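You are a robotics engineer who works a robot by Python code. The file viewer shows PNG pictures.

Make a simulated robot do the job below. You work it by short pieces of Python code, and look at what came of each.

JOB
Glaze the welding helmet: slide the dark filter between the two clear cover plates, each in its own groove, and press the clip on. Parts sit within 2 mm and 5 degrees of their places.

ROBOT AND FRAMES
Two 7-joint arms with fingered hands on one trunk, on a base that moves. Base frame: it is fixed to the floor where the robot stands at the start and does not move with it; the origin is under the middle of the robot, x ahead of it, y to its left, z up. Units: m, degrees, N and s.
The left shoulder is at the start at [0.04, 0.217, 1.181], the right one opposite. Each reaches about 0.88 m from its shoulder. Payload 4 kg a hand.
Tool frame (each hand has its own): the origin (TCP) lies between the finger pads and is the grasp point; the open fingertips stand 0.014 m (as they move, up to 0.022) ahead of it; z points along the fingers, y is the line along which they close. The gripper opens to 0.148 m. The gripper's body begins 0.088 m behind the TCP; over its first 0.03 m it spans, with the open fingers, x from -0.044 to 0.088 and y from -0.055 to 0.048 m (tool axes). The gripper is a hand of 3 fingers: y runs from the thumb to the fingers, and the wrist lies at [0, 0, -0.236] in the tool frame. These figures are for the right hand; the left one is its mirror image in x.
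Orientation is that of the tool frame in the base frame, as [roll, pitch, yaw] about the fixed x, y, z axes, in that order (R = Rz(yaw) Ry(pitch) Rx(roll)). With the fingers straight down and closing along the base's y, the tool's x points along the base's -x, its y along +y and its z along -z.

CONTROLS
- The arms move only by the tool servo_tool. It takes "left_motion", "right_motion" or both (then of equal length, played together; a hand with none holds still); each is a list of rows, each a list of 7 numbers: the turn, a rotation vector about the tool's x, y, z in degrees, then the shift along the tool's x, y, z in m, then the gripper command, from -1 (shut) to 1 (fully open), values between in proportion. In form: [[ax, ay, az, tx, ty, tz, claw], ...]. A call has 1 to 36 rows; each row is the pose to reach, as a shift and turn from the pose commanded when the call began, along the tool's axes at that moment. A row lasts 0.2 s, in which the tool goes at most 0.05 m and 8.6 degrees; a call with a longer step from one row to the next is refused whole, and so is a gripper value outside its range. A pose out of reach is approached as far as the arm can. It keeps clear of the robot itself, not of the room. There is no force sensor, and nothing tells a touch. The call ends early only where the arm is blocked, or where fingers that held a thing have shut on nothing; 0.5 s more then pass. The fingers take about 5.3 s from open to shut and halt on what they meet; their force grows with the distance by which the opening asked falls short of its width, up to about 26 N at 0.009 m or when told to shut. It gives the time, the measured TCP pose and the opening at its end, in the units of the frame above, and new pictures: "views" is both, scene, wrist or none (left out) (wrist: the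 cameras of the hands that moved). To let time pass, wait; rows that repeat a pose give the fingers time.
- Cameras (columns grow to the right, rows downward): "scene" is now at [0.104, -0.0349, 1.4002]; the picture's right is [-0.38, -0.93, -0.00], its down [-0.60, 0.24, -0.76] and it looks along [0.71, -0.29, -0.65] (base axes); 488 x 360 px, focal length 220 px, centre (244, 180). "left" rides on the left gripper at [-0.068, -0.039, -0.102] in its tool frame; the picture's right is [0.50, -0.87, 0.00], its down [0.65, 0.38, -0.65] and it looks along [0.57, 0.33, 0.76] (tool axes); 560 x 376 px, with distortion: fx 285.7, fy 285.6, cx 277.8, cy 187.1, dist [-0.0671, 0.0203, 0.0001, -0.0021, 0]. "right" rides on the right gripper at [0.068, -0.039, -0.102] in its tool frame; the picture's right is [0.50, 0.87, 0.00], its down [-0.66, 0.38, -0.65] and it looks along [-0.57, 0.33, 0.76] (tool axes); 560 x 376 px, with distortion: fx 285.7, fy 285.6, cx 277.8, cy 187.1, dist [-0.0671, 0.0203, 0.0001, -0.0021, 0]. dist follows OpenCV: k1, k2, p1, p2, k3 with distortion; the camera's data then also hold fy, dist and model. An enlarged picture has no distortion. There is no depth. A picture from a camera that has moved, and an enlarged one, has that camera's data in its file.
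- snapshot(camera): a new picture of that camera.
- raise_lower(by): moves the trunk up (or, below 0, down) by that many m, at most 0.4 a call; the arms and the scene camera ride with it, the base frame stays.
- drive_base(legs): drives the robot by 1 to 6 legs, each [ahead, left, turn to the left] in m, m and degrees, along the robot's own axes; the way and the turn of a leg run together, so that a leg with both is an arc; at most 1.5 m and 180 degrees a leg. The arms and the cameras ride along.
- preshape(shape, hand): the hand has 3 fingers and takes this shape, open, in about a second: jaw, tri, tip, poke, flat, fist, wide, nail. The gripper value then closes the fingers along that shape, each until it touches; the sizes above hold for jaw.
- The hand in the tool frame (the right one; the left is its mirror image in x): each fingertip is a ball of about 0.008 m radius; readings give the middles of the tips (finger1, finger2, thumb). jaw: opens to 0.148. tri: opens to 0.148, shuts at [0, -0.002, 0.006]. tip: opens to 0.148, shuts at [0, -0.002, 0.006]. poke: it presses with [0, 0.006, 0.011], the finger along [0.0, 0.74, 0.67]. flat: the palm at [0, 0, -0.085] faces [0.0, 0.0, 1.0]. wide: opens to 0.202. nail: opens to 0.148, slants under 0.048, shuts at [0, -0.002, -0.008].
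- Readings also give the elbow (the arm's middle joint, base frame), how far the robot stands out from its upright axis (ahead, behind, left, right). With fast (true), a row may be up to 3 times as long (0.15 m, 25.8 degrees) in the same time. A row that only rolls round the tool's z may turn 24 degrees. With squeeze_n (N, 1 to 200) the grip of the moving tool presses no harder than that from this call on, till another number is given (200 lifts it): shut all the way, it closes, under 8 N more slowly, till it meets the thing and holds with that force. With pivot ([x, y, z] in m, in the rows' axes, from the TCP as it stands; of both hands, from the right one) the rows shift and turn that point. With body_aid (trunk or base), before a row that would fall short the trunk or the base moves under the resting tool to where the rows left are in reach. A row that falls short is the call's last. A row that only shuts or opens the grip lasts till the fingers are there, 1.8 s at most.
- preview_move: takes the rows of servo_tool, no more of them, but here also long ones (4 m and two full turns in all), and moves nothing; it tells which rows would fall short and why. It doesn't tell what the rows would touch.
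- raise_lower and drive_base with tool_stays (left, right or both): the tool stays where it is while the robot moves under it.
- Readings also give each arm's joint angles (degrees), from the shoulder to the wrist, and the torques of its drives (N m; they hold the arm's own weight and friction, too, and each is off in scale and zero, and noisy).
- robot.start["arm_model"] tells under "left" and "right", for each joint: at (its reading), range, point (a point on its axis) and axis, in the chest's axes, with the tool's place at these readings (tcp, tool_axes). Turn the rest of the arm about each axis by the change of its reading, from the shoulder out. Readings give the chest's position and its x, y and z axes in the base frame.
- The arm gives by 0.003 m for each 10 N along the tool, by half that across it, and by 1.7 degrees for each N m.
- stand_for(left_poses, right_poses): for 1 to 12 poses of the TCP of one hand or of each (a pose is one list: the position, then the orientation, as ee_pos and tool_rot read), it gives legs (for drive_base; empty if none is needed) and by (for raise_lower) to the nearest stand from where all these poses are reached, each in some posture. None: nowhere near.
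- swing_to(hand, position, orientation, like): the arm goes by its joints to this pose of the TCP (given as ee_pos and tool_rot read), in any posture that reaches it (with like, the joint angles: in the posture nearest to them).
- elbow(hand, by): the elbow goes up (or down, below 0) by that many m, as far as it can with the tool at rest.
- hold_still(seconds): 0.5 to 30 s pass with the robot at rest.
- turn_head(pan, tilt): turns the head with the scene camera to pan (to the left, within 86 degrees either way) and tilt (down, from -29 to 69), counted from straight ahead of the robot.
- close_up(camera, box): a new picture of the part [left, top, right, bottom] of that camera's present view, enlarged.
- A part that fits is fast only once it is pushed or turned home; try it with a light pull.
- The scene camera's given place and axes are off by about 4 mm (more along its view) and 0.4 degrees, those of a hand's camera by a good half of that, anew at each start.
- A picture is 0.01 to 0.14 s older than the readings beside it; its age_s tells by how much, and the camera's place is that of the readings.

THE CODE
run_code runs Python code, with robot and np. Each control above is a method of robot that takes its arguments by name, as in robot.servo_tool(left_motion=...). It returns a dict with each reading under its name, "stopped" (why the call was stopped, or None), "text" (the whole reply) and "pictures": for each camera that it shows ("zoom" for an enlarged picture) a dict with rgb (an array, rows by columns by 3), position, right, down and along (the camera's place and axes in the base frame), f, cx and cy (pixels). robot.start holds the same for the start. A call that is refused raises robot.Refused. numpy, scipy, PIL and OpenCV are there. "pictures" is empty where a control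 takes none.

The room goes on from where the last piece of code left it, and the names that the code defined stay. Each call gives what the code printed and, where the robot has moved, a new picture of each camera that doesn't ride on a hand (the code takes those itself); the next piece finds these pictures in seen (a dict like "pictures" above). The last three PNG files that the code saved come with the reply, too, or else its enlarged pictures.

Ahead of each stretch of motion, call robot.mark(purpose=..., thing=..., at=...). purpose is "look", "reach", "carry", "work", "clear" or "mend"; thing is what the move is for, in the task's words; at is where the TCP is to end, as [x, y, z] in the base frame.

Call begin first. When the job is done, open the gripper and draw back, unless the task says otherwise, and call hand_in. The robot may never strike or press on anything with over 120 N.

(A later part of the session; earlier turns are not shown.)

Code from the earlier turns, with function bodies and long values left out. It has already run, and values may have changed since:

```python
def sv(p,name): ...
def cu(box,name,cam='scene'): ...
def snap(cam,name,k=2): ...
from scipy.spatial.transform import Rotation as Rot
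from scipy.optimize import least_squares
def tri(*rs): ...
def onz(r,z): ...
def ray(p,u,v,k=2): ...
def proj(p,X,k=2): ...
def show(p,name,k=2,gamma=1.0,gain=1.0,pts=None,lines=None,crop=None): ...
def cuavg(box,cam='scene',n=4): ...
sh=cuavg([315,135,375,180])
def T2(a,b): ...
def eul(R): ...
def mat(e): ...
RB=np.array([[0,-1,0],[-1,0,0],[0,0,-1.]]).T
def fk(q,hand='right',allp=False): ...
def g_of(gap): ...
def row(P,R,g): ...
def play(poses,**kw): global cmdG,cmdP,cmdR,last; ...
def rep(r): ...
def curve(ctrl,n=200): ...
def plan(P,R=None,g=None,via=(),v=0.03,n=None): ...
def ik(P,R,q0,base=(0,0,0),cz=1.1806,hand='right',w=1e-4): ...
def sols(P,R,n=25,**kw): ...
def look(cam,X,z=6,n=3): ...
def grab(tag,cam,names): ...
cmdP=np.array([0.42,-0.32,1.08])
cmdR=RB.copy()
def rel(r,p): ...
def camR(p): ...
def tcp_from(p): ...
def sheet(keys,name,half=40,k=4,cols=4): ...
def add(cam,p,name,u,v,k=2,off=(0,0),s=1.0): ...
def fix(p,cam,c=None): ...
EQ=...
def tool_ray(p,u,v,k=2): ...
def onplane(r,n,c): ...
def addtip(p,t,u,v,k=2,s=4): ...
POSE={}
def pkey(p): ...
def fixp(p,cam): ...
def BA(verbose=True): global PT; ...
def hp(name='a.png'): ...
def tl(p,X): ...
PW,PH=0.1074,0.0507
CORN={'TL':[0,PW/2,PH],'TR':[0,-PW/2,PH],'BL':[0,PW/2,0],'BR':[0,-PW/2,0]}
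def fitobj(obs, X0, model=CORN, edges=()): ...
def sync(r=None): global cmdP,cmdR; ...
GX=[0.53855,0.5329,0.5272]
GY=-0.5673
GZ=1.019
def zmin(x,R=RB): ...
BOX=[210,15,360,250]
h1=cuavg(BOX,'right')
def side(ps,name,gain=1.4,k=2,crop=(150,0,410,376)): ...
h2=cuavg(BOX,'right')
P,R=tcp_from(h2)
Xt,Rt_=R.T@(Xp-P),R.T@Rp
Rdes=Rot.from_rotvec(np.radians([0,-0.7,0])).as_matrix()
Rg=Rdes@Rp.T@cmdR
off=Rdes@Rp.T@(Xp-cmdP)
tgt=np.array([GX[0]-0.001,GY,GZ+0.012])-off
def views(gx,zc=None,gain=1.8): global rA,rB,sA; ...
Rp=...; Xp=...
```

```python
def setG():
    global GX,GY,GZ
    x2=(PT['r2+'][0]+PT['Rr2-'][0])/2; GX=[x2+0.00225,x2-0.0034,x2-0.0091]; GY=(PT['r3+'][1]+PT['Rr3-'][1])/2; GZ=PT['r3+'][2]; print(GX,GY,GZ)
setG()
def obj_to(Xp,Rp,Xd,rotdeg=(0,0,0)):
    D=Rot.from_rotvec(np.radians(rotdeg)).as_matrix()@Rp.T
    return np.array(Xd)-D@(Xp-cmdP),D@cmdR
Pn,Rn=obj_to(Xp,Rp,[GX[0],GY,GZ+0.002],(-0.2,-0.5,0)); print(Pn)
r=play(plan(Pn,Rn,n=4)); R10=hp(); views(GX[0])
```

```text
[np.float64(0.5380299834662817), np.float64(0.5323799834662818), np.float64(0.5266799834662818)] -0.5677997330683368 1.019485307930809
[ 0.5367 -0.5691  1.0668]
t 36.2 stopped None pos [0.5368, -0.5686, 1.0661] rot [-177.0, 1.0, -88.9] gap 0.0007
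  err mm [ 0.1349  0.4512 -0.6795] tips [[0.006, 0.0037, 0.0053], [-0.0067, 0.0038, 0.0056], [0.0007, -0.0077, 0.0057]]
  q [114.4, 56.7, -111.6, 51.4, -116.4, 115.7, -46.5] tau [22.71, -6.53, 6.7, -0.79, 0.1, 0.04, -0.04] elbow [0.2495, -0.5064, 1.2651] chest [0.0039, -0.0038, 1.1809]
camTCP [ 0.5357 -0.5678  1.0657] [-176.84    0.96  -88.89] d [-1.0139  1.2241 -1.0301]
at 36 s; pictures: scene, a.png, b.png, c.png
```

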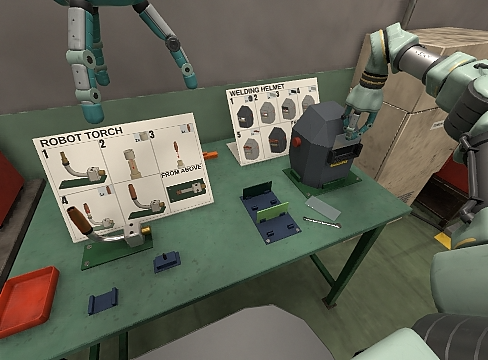

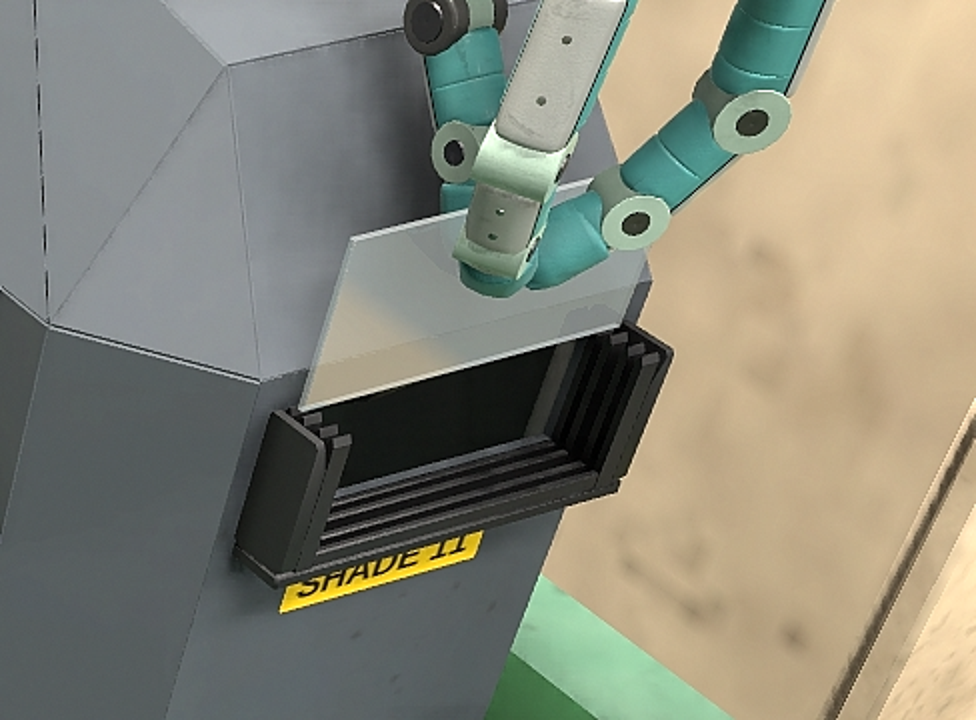

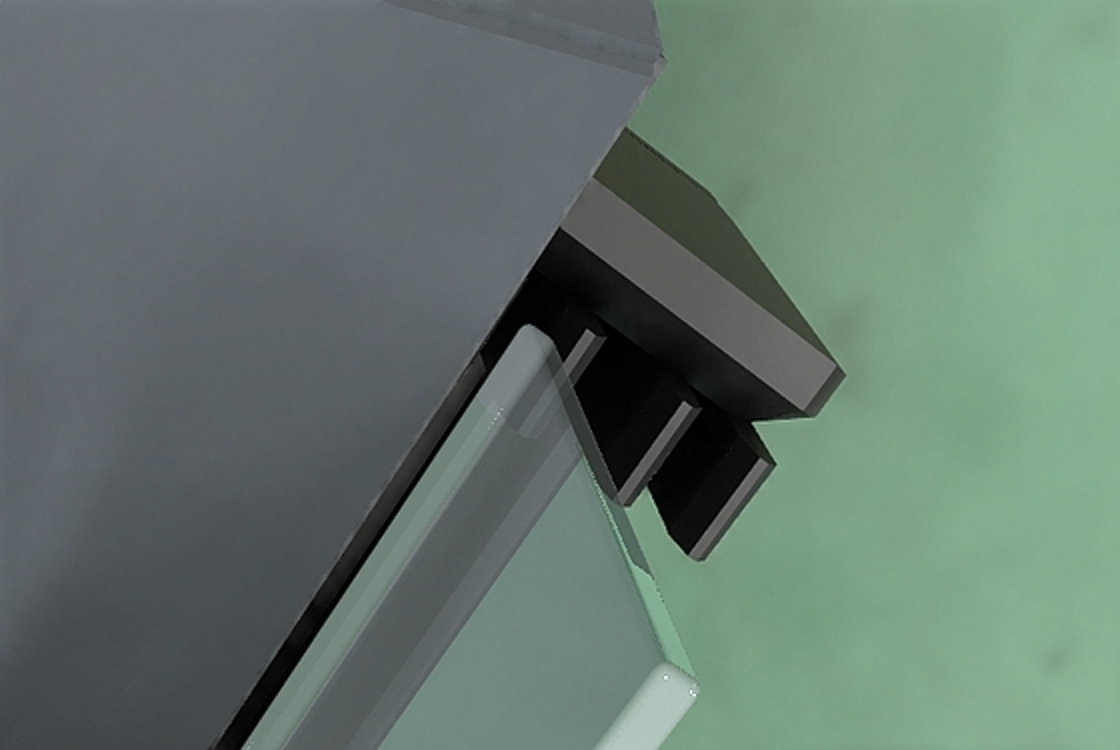

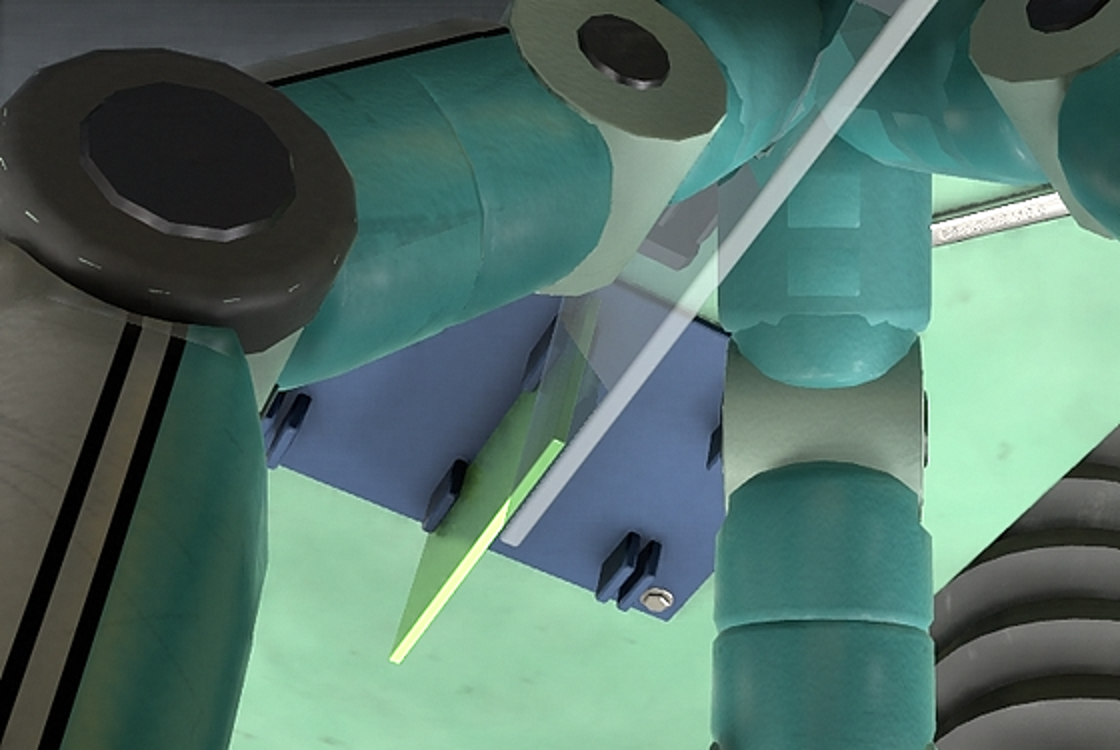

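```python
def loc(obs,cam='right'):
    key=pkey(obs[0][0]); S=np.array([.6,.6,.6,.06,.06,.06]) if cam=='right' else np.array([.3,.3,.3,.03,.03,.03])
    def f(d):
        POSE[key]=d; out=[d/S]
        for p,n,u,v in obs:
            o,dd=ray(fixp(p,cam),u,v); out.append(np.cross(PT[n]-o,dd)/(0.0001 if np.linalg.norm(PT[n]-o)<0.22 else 0.0003))
        return np.concatenate(out)
    s=least_squares(f,np.zeros(6),diff_step=None,x_scale=S,jac='3-point'); POSE[key]=s.x; print('pose corr',s.x,'res',np.abs(s.fun[6:]).max())
loc([(rA,'Rr2-',591,327),(rA,'Rr3-',686,400),(rA,'Rr3+',613,498),(rA,'Rr4-',760,456),(rA,'Rr4+',688,553),(rA,'Rbrow',665,62),(rB,'boltL',657,602),(rB,'gTL',394,662)])
Xp,Rp=fitobj([(rA,'right','BR',540,329),(rA,'right','TR',684,671),(rB,'right','TL',508,544),(sA,'scene','TL',350,239),(sA,'scene','BL',300,411),(sA,'scene','BR',621,323)],[.538,GY,1.021])
for n in ('BL','BR'): print(n,(Xp+Rp@CORN[n]-[GX[0],GY,GZ])*1e3)
print(zmin(0.536,cmdR))
```

```text
pose corr [ 0.15    0.5205 -0.3717 -0.0458  0.0119  0.0063] res 1.303556601483791
obj [ 0.5378 -0.5676  1.0209] rot deg [-0.3618 -0.2662  0.1516] sd [0.1229 0.0968 0.1212] [0.1103 0.173  0.0847] res [1.5 2.4 3.5 3.6 2.5 3.3] []
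BL [-0.3742 53.8841  1.0467]
BR [ -0.0916 -53.5134   1.7256]
[1.0521 1.0446 1.0439]
at 36 s; pictures: none, as the robot has not moved
```

```python
robot.mark(purpose='work',thing='clear cover plate',at=[0.537,-0.5693,1.057])
r=play(plan(cmdP+[0.0002,-0.0002,-0.0098],n=5)); R11=hp(); views(GX[0])
```

```text
t 37.6 stopped None pos [0.5365, -0.5701, 1.0577] rot [-177.0, 0.9, -88.9] gap 0.0007
  err mm [-0.3651 -0.8488  0.7205] tips [[0.006, 0.0037, 0.0053], [-0.0067, 0.0038, 0.0056], [0.0007, -0.0077, 0.0057]]
  q [113.4, 57.1, -111.1, 51.8, -116.1, 114.6, -45.8] tau [21.71, -6.35, 7.15, -0.61, 0.09, -0.13, -0.07] elbow [0.2482, -0.5084, 1.2565] chest [0.004, -0.0038, 1.1809]
camTCP [ 0.5354 -0.5687  1.0568] [-176.88    0.99  -88.82] d [-1.4811  0.5448 -0.1598]
at 38 s; pictures: scene, a.png, b.png, c.png
```

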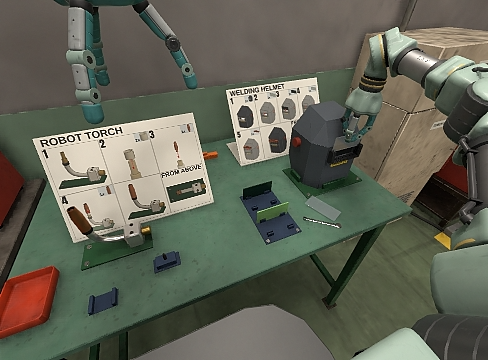

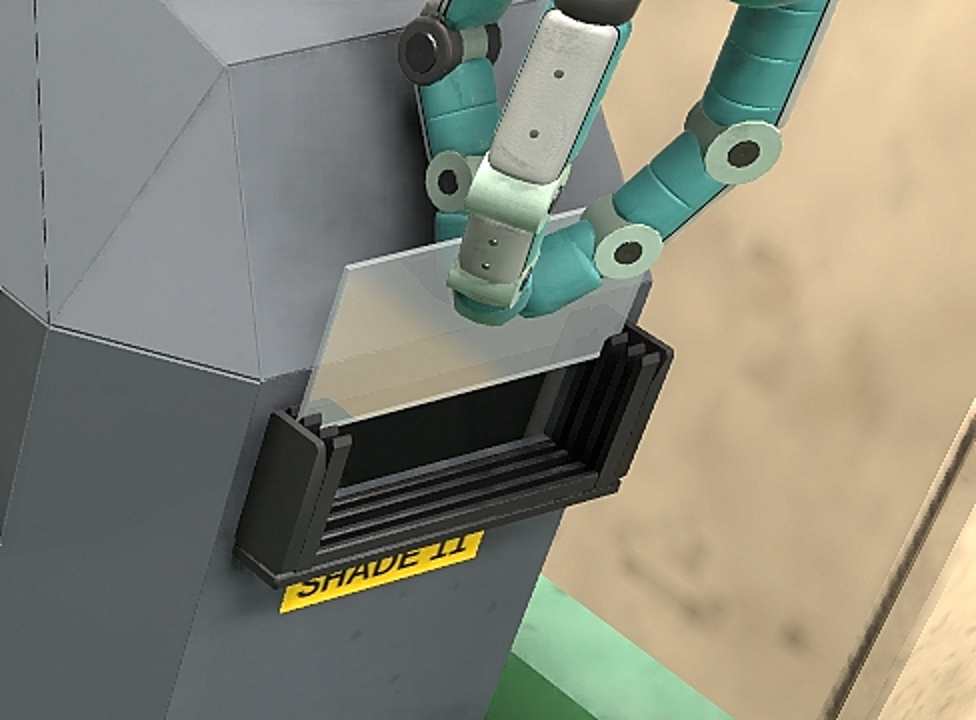

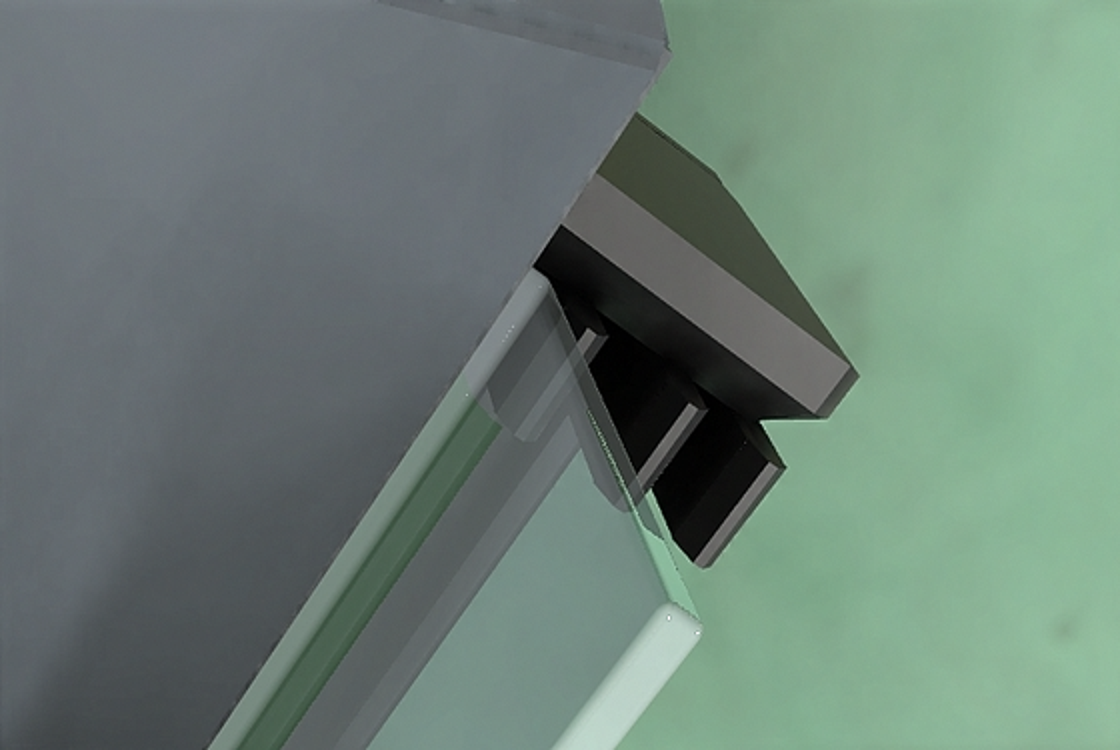

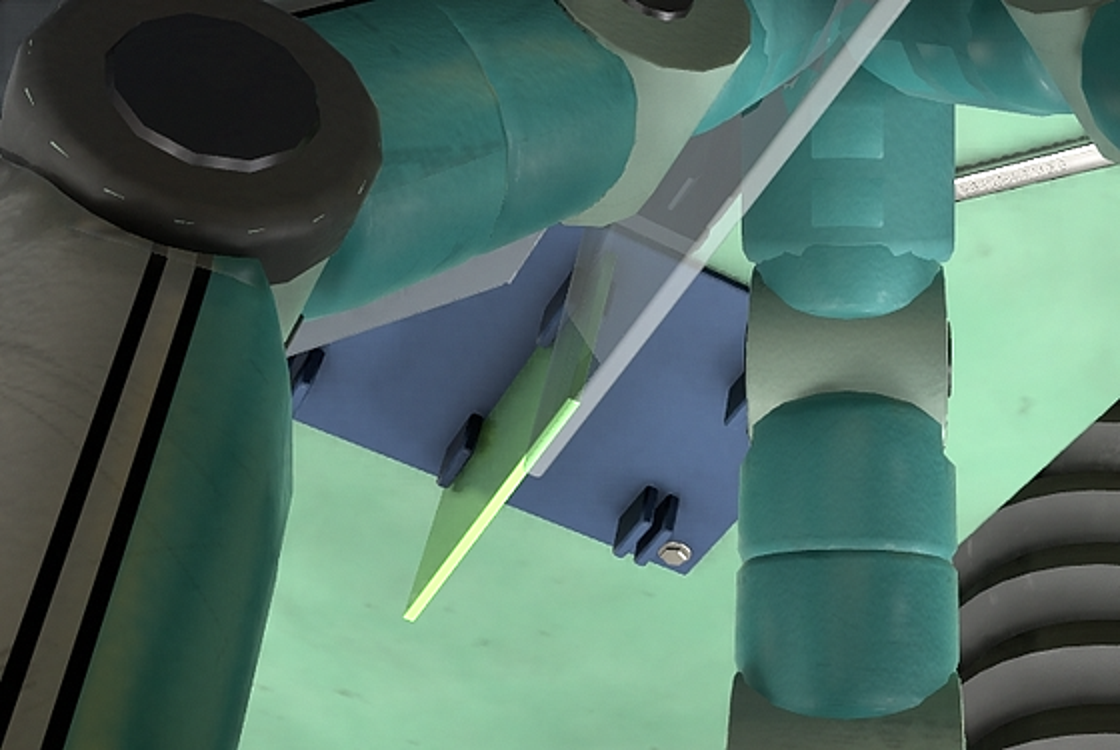

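```python
g1=g_of(0.014)
r=play([(cmdP+[-0.0005,0,0],cmdR,g1),(cmdP+[-0.001,0,0],cmdR,g1)]); R12=hp(); views(GX[0])
```

```text
t 39.0 stopped None pos [0.5341, -0.5673, 1.0587] rot [-177.0, 0.9, -88.9] gap 0.0144
  err mm [-1.7651  1.9512  1.7205] tips [[0.0133, 0.0074, 0.0065], [-0.0126, 0.007, 0.0057], [0.0001, -0.0156, 0.0066]]
  q [113.5, 57.4, -111.1, 52.5, -116.1, 114.5, -45.5] tau [22.65, -5.51, 6.64, -0.3, -0.19, 0.02, 0.03] elbow [0.2452, -0.5083, 1.2593] chest [0.0039, -0.0037, 1.1809]
camTCP [ 0.534  -0.5695  1.0584] [-176.93    0.96  -88.85] d [-1.8373 -0.1999  1.4294]
at 39 s; pictures: scene, a.png, b.png, c.png
```

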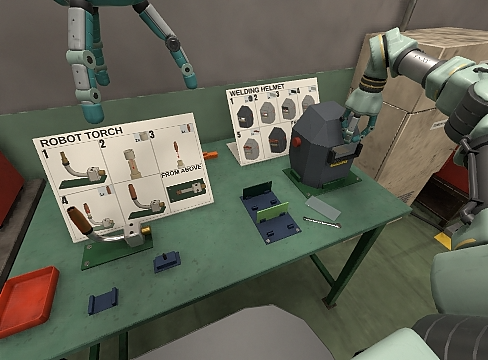

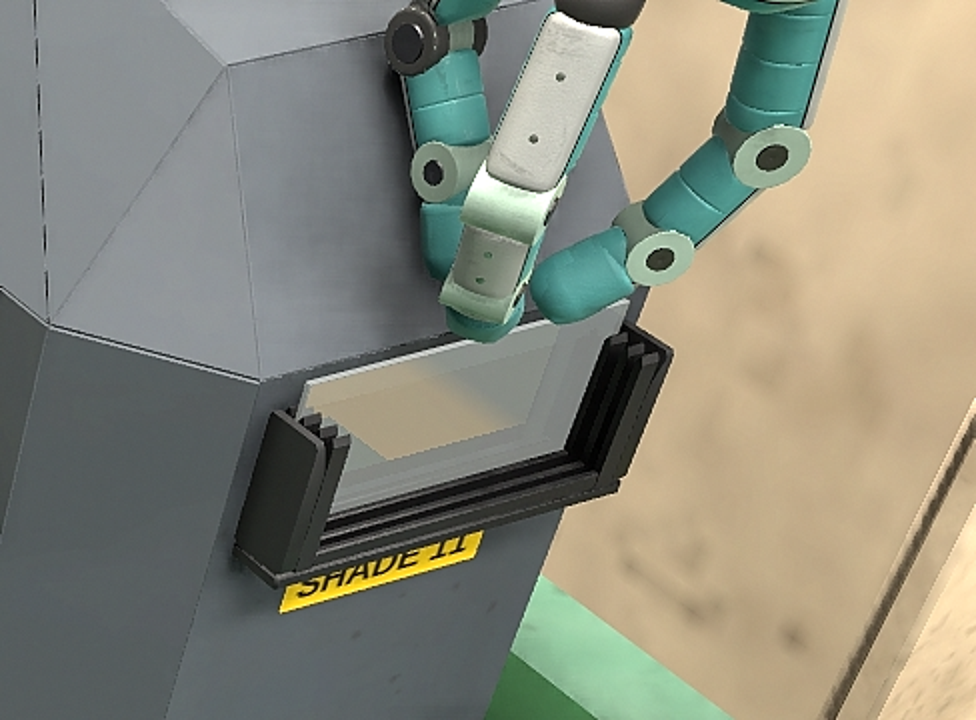

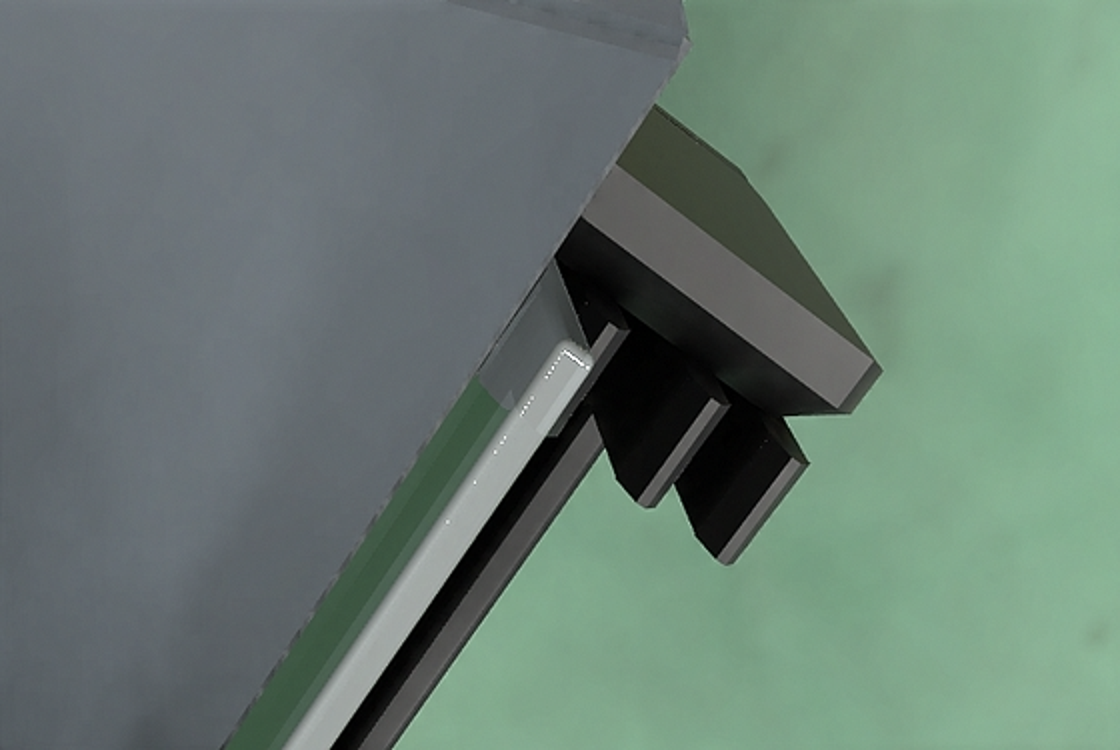

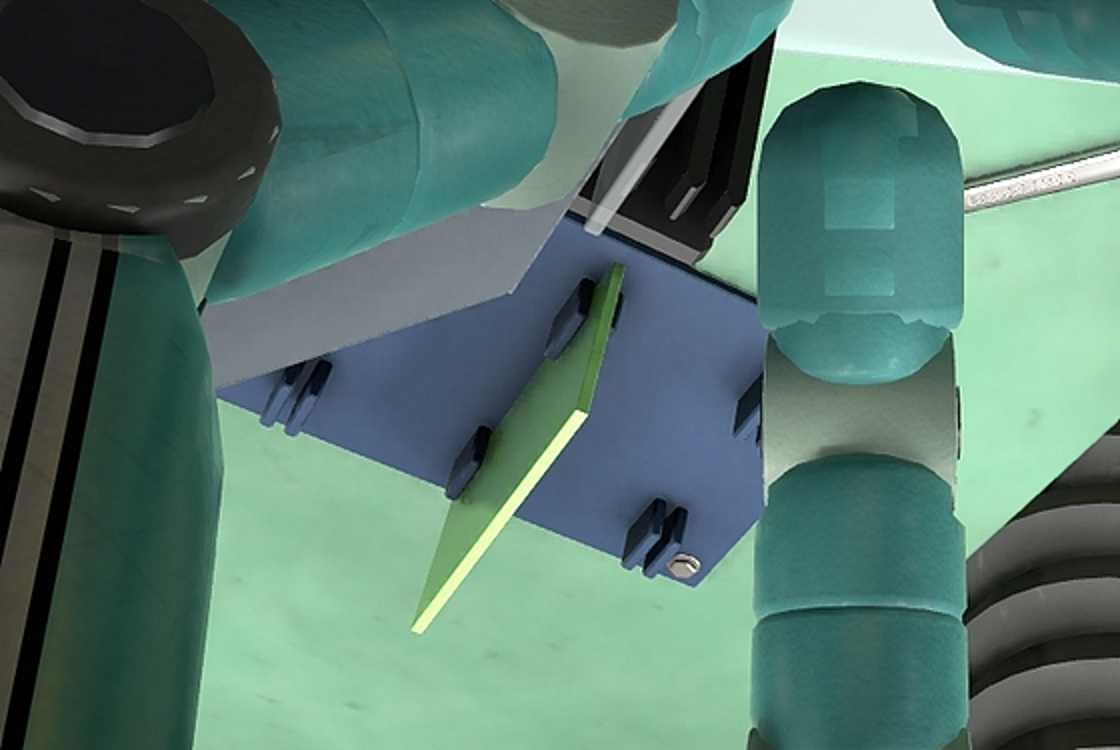

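```python
loc([(rA,'Rr2-',613,320),(rA,'Rr3-',713,397),(rA,'Rr3+',637,501),(rA,'Rr4-',792,455),(rA,'Rr4+',717,557),(rA,'Rbrow',691,41),(rB,'boltL',684,567),(rB,'gTL',416,632),(rB,'brow',513,293)])
print(tri(ray(fixp(rA,'right'),580,347),ray(fixp(sA,'scene'),629,299)))
print(tri(ray(fixp(rB,'right'),591,233),ray(fixp(sA,'scene'),305,383)))
print('floor',PT['r4b+'], 'expected top',PT['r4b+'][2]+PH)
```

```text
pose corr [-0.3067 -0.5411  1.5736 -0.0869 -0.023   0.0449] res 2.2785142819641466
(array([ 0.5381, -0.6222,  1.0284]), [0.0002, 0.0002])
(array([ 0.5384, -0.5136,  1.028 ]), [0.0002, 0.0002])
floor [ 0.5227 -0.5132  0.9783] expected top 1.0289678352625211
at 39 s; pictures: none, as the robot has not moved
```

```python
robot.mark(purpose='reach',thing='dark filter',at=[0.596,-0.289,0.896])
r=play(plan([0.596,-0.2895,0.932],RB,g_of(0.036),via=[[0.512,-0.555,1.085],[0.53,-0.40,1.07],[0.596,-0.29,1.0]],n=14))
R6=hp()
r9=look('right',PT['dTR'],4); show(r9,'b.png',gain=2); r10=look('right',PT['dTL'],4); show(r10,'c.png',gain=1.5)
```

```text
t 42.1 stopped None pos [0.5946, -0.2894, 0.9324] rot [-179.9, 0.2, -89.8] gap 0.0358
  err mm [-1.4  0.1  0.4] tips [[0.0221, 0.0134, 0.0051], [-0.022, 0.013, 0.0065], [-0.0003, -0.0268, 0.0059]]
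  q [93.8, 38.5, -99.0, 73.7, -116.8, 101.3, 3.3] tau [27.47, -0.07, 8.95, 0.08, -0.18, -0.14, 0.04] elbow [0.3427, -0.4198, 1.1975] chest [0.0058, -0.0017, 1.1801]
camTCP [ 0.5929 -0.2867  0.9319] [-179.84    0.3   -89.94] d [-3.094   2.7941 -0.1496]
at 42 s; pictures: scene, a.png, b.png, c.png
```

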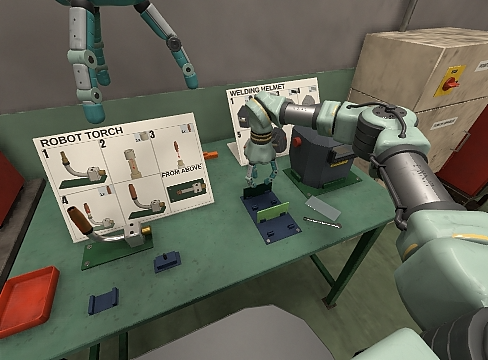

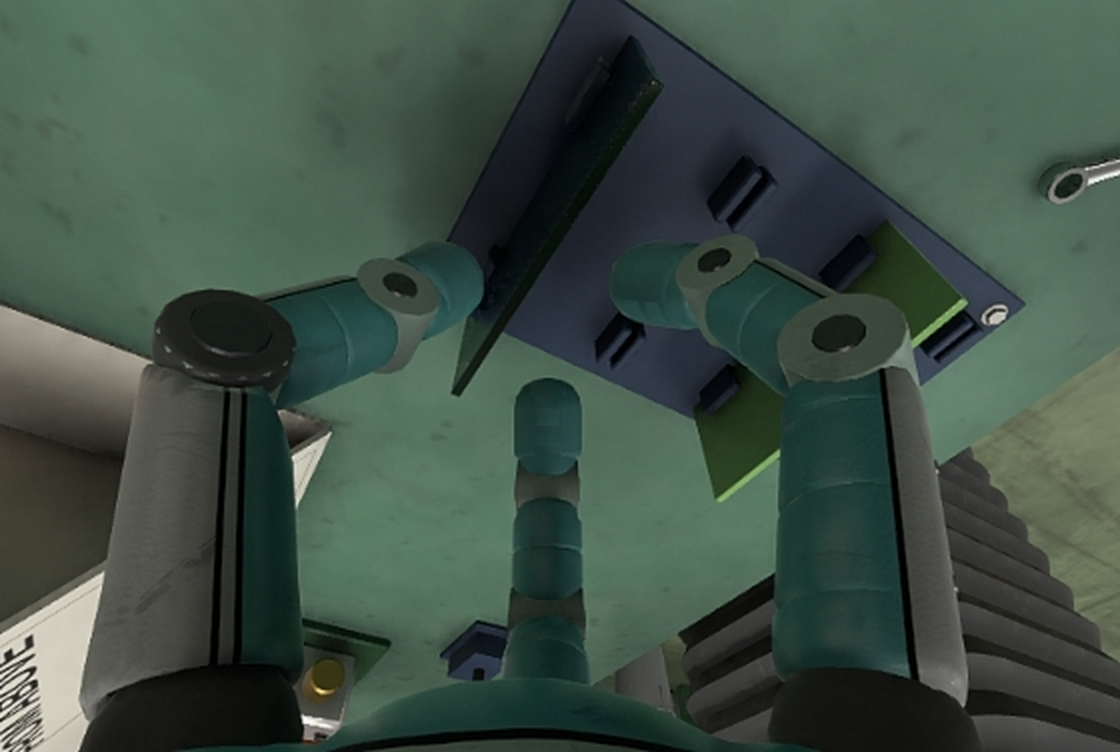

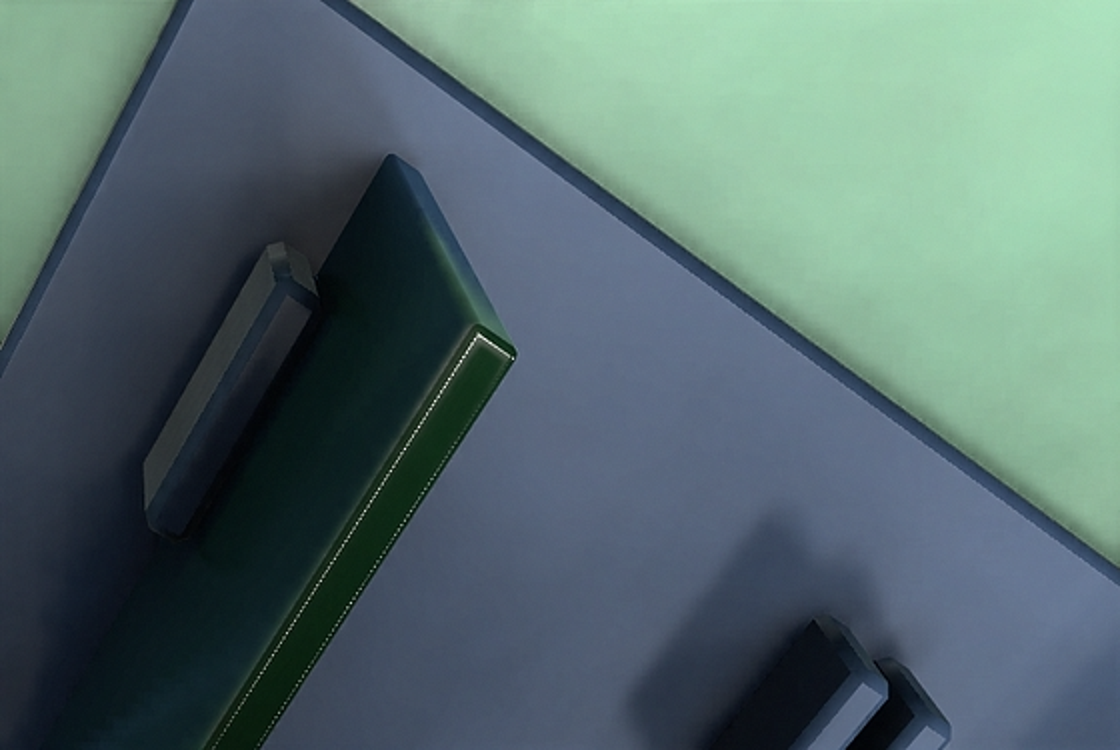

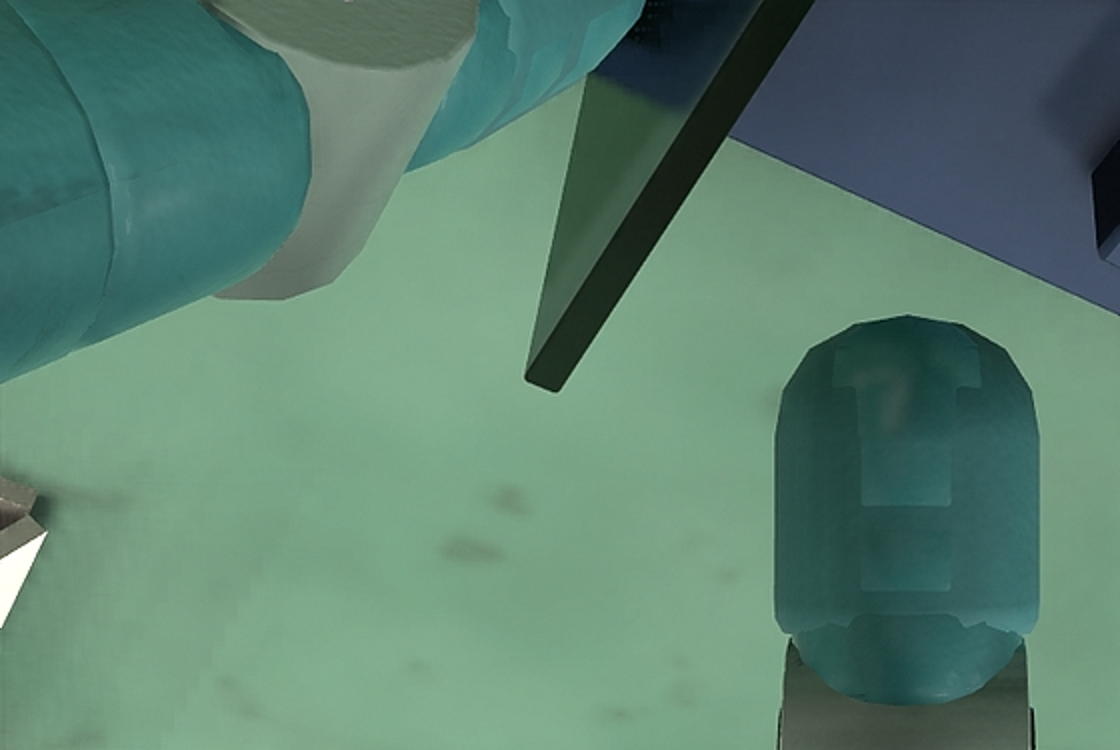

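```python
Xp,Rp=fitobj([(r9,'right','TR',498,336),(r9,'right','BR',404,161),(r10,'right','TL',540,387)],[0.596,-0.288,0.852])
P,R=tcp_from(R6); top=Xp+Rp@[0,0,PH]; print('top',top,R.T@(top-P))
aim=top.copy(); aim[0]=(top[0]+Xp[0])/2
tgt=cmdP+(aim-(P+R@[0,-0.0026,-0.0072])); print(tgt)
assert np.linalg.norm(tgt-[0.596,-0.289,0.895])<0.004
ps=plan(tgt,g=g_of(0.028),n=6); ps+=[(ps[-1][0],RB,-1.0)]
r=play(ps,squeeze_n=12)
h0=cuavg(BOX,'right')
robot.mark(purpose='carry',thing='dark filter',at=[0.531,-0.568,1.05])
r=play(plan(cmdP+[0,0,0.068],n=9))
R8=hp('b.png'); h1=cuavg(BOX,'right')
side([h0,h1],'c.png',gain=1.8)
```

```text
obj [ 0.5969 -0.2871  0.8515] rot deg [ 0.1324 -0.0422 -0.2198] sd [0.1539 0.1454 0.2467] [0.1824 0.1984 0.1045] res [0. 0. 0.] []
top [ 0.5968 -0.2872  0.9022] [ 0.0007 -0.0039  0.0297]
[ 0.5974 -0.29    0.8951]
t 45.5 stopped None pos [0.5964, -0.2895, 0.895] rot [-179.9, 0.2, -89.8] gap 0.0034
  err mm [-0.9823  0.5017 -0.1013] tips [[0.0058, 0.0041, 0.0048], [-0.0062, 0.0041, 0.0044], [-0.0001, -0.0095, 0.0053]]
  q [89.6, 38.1, -98.6, 72.7, -117.4, 97.2, 4.7] tau [28.11, 0.08, 8.6, 0.35, -0.02, 0.11, 0.03] elbow [0.3441, -0.4188, 1.1728] chest [0.0059, -0.0016, 1.1801]
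t 47.7 stopped None pos [0.5961, -0.2889, 0.9633] rot [-179.9, 0.2, -89.8] gap 0.0034
  err mm [-1.2823  1.1017  0.1987] tips [[0.0058, 0.0041, 0.0048], [-0.0047, 0.0038, 0.0043], [-0.0001, -0.0095, 0.0053]]
  q [97.3, 38.2, -99.6, 73.1, -116.0, 104.3, 1.3] tau [28.85, -1.16, 8.55, -0.06, -0.08, 0.1, 0.02] elbow [0.3426, -0.4191, 1.2156] chest [0.0057, -0.0016, 1.1801]
camTCP [ 0.5948 -0.2891  0.9629] [-179.86    0.2   -89.9 ] d [-2.5474  0.896  -0.1573]
at 48 s; pictures: scene, b.png, c.png
```

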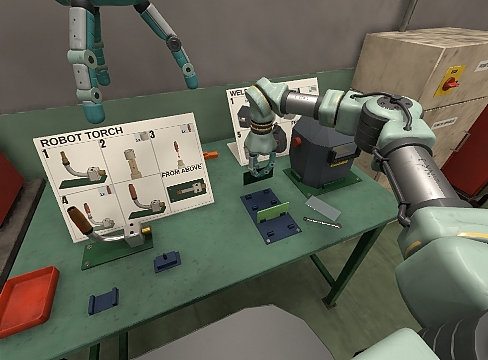

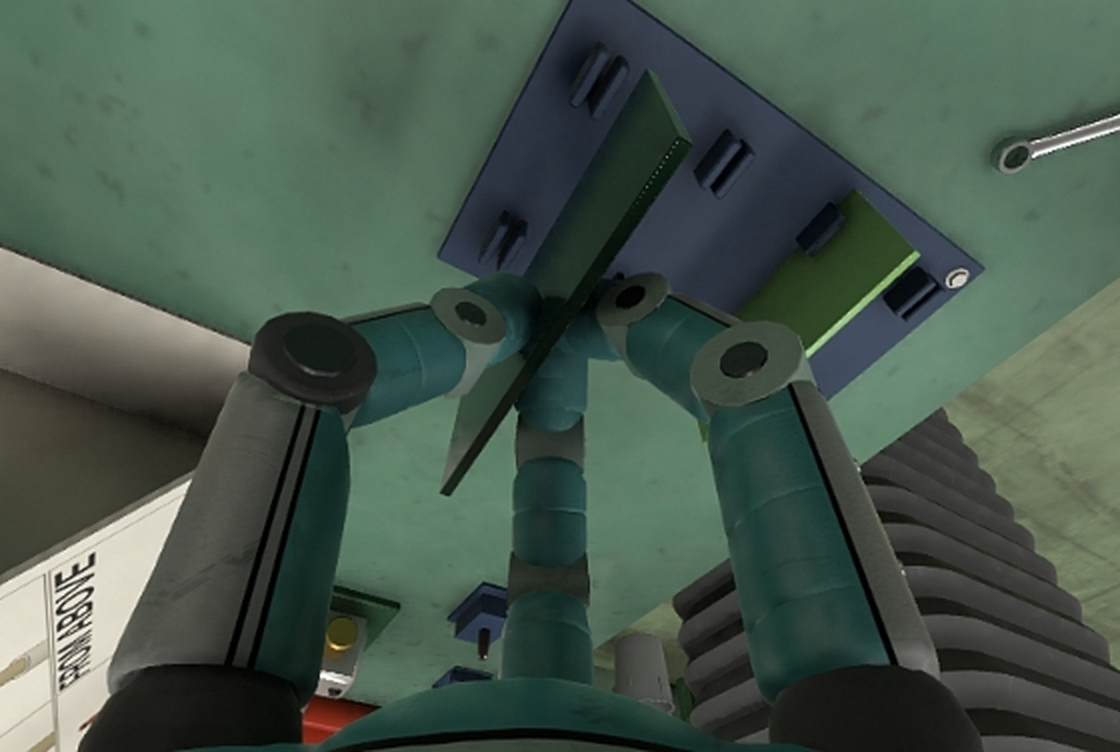

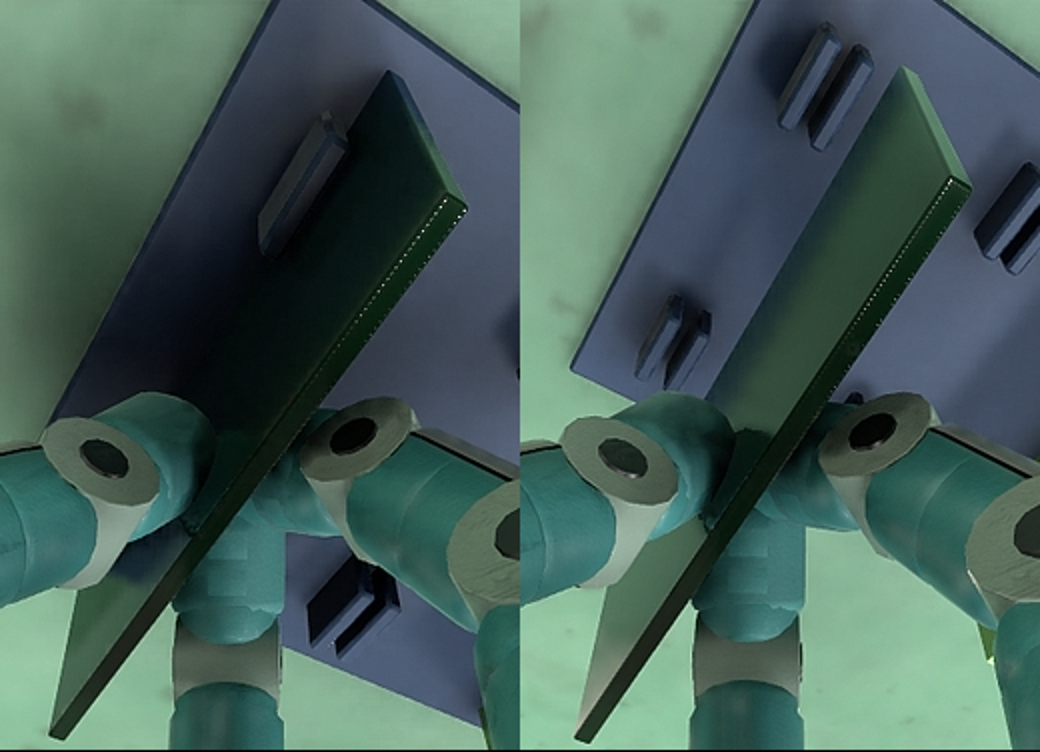

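```python
def inhand(h,br,tr,tl_,dx=0):
    P,R=tcp_from(h)
    Xp,Rp=fitobj([(h,'right','BR',br[0]+dx,br[1]),(h,'right','TR',tr[0]+dx,tr[1]),(h,'right','TL',tl_[0]+dx,tl_[1])],P-[0,0,.046])
    print('in tool',R.T@(Xp-P),R.T@(Xp+Rp@[0,0,PH]-P)); return Xp,Rp
inhand(h0,(395,74),(459,200),(55,738),300); inhand(h1,(909,68),(963,180),(581,741),-220)
r=play(plan([0.53,-0.40,1.06],via=[[0.58,-0.31,1.02]],n=15))
h2=cuavg(BOX,'right'); side([h1,h2],'c.png',gain=1.8)
```

```text
obj [ 0.5977 -0.2893  0.8535] rot deg [-0.4281 -0.3104 -0.3669] sd [0.1562 0.1533 0.2242] [0.1726 0.2074 0.1156] res [0. 0. 0.] []
in tool [ 0.0001 -0.0023  0.0429] [-0.0005 -0.0022 -0.0078]
obj [ 0.5966 -0.2893  0.9202] rot deg [0.0886 1.3615 1.4764] sd [0.1556 0.1524 0.2227] [0.1734 0.2021 0.1103] res [0. 0. 0.] []
in tool [ 0.0003 -0.0017  0.0427] [ 0.0002 -0.003  -0.008 ]
t 51.1 stopped None pos [0.5285, -0.3984, 1.0605] rot [179.6, 0.0, -89.9] gap 0.0028
  err mm [-1.5  1.6  0.5] tips [[0.0058, 0.0036, 0.0063], [-0.0047, 0.0038, 0.0043], [-0.0001, -0.0095, 0.0053]]
  q [113.1, 53.5, -105.7, 81.2, -116.4, 117.1, -13.0] tau [23.84, -4.0, 8.71, -0.49, -0.17, 0.09, -0.02] elbow [0.2627, -0.4935, 1.2665] chest [0.0041, -0.0024, 1.1805]
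at 51 s; pictures: scene, c.png
```

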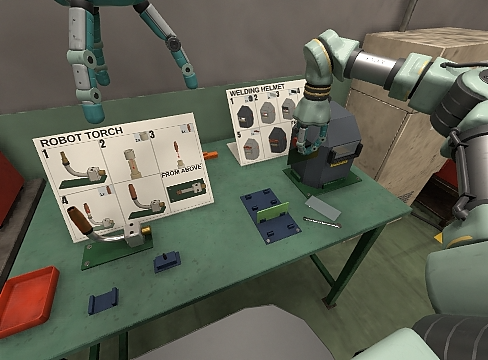

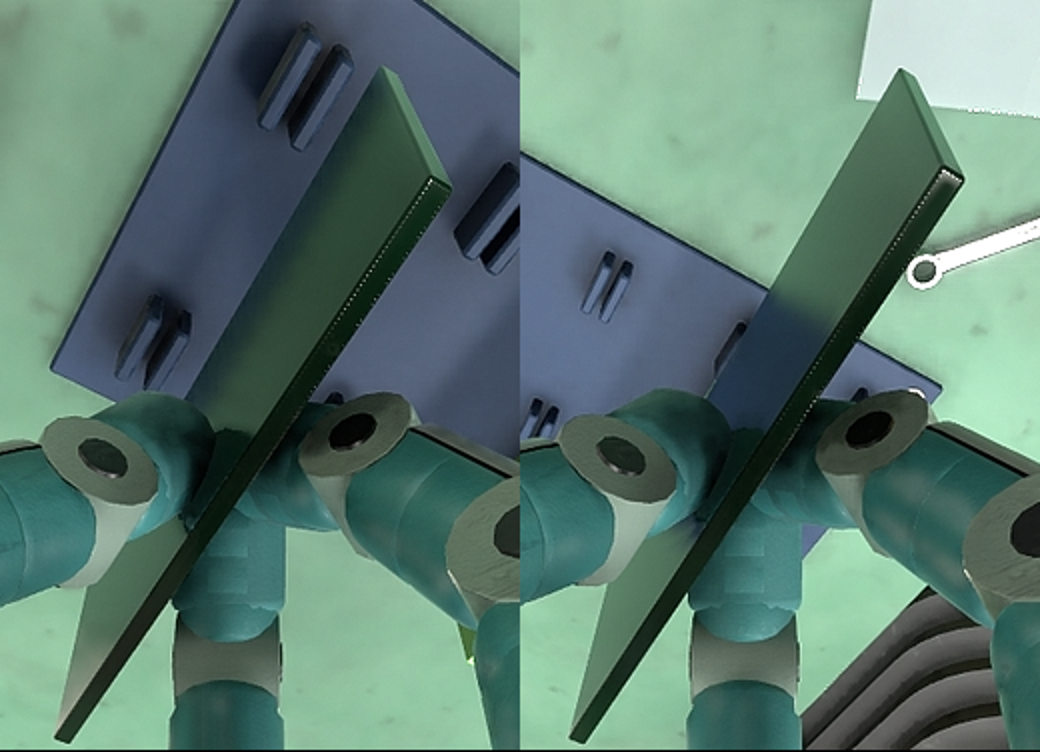

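```python
Xp,Rp=inhand(h2,(906,71),(955,172),(576,741),-220)
tgt,Rg=obj_to(Xp,Rp,[GX[1]-0.0005,GY,GZ+0.006],(0,-0.5,0)); print(tgt,eul(Rg))
r=play(plan(tgt,Rg,via=[[0.512,-0.44,1.085],[0.518,-0.565,1.088]],n=17))
R9=hp(); views(GX[1],gain=2.2)
```

```text
obj [ 0.5292 -0.3983  1.0171] rot deg [0.76   2.903  1.5164] sd [0.1556 0.1511 0.2205] [0.1747 0.1999 0.1091] res [0. 0. 0.] []
in tool [-0.0004 -0.0016  0.0431] [ 0.0002 -0.0039 -0.0076]
[ 0.5301 -0.569   1.0683] [-176.58723297489507, -0.7077497691772774, -91.54135024661304]
t 54.8 stopped None pos [0.5298, -0.5685, 1.0697] rot [-176.7, -0.6, -91.3] gap 0.0024
  err mm [-0.2568  0.4568  1.3643] tips [[0.0064, 0.0034, 0.0059], [-0.0049, 0.0032, 0.0036], [0.0004, -0.0115, 0.006]]
  q [115.8, 58.3, -111.9, 55.8, -118.1, 115.5, -41.4] tau [21.17, -6.0, 7.71, -0.25, -0.02, -0.2, 0.04] elbow [0.2372, -0.5166, 1.266] chest [0.0039, -0.0029, 1.1805]
camTCP [ 0.5292 -0.5688  1.068 ] [-176.6    -0.52  -91.49] d [-0.8856  0.1498 -0.3757]
at 55 s; pictures: scene, a.png, b.png, c.png
```

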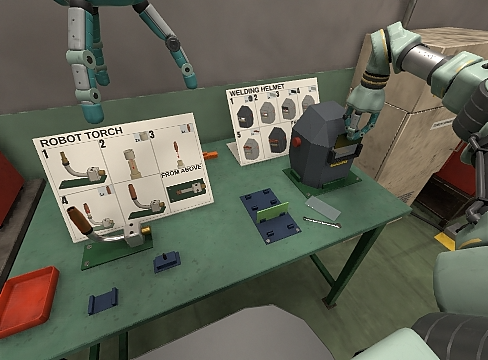

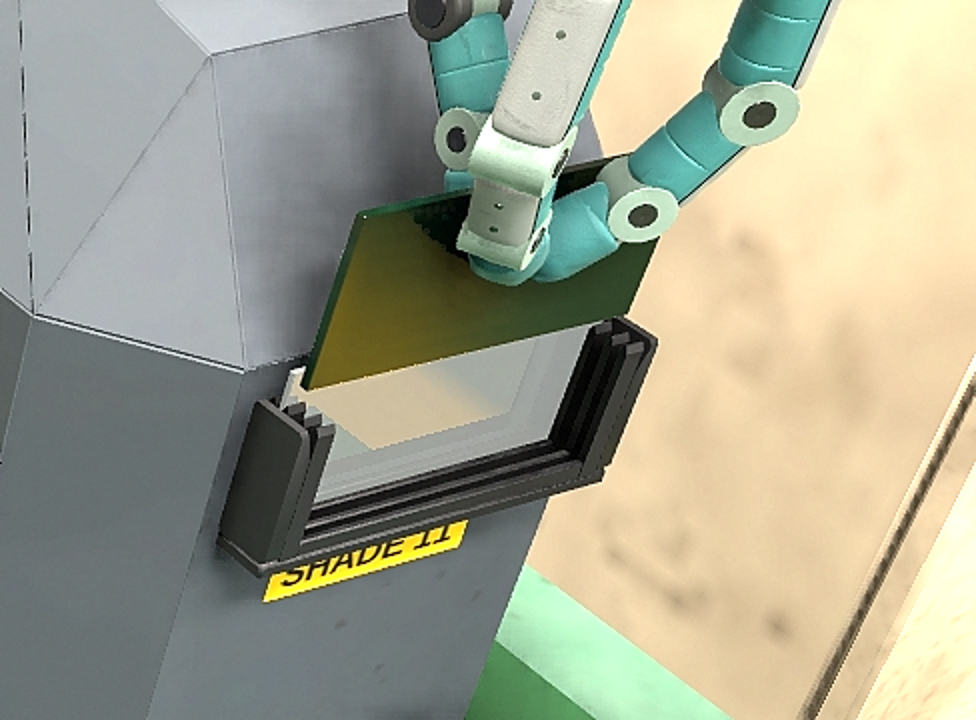

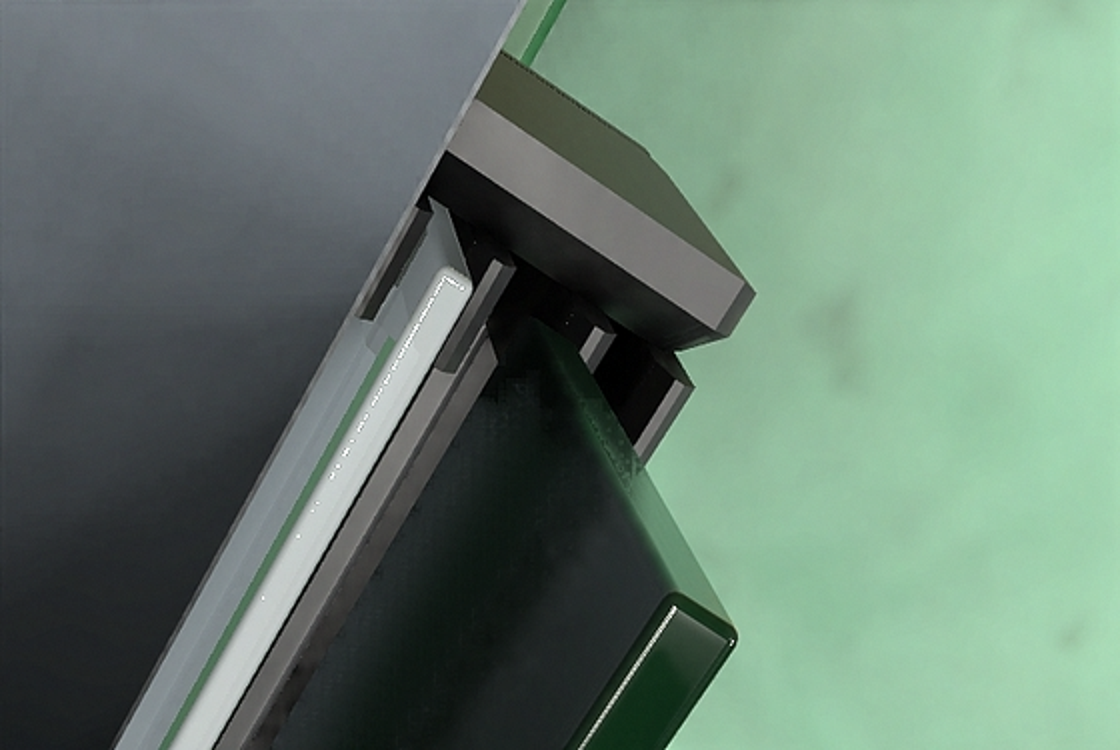

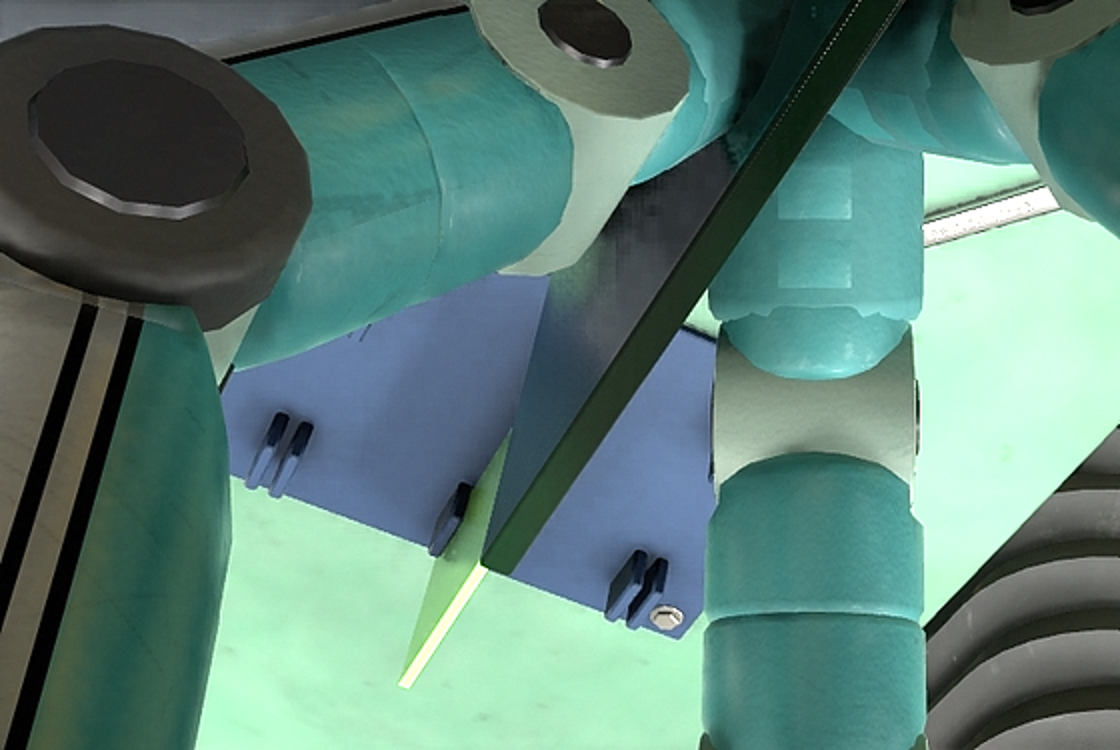

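```python
loc([(rA,'Rr2-',497,257),(rA,'Rr3-',598,325),(rA,'Rr4-',677,379),(rB,'boltL',667,619),(rB,'gTL',403,687)])
t2=0.0015
Xp,Rp=fitobj([(rA,'right',[t2,-PW/2,0],528,314),(rA,'right','TR',708,609),(rB,'right','TL',497,569),(sA,'scene','TL',358,214),(sA,'scene',[-t2,PW/2,0],308,391),(sA,'scene',[-t2,-PW/2,0],628,313)],[.532,GY,1.025])
for n in ('BL','BR'): print(n,(Xp+Rp@CORN[n]-[GX[1],GY,GZ])*1e3)
def boxl(Xp,Rp,t):
    L=[]
    for s in (-1,1): L.append([Xp+Rp@[s*t/2,y*PW/2,z*PH] for y,z in [(1,0),(1,1),(-1,1),(-1,0),(1,0)]])
    return L
show(fixp(rA,'right'),'b.png',gain=4,lines=boxl(Xp,Rp,0.003))
```

```text
pose corr [ 0.1218  0.7053 -0.156  -0.1094  0.0645 -0.0355] res 2.1170777631944935
obj [ 0.5326 -0.5681  1.0255] rot deg [ 0.841  -0.5564 -0.4827] sd [0.1228 0.0957 0.1211] [0.1126 0.1721 0.0842] res [0.2 1.9 1.3 3.5 0.3 0.7] []
BL [ 0.7136 53.442   6.7748]
BR [ -0.1835 -53.9426   5.1941]
at 55 s; pictures: b.png
```

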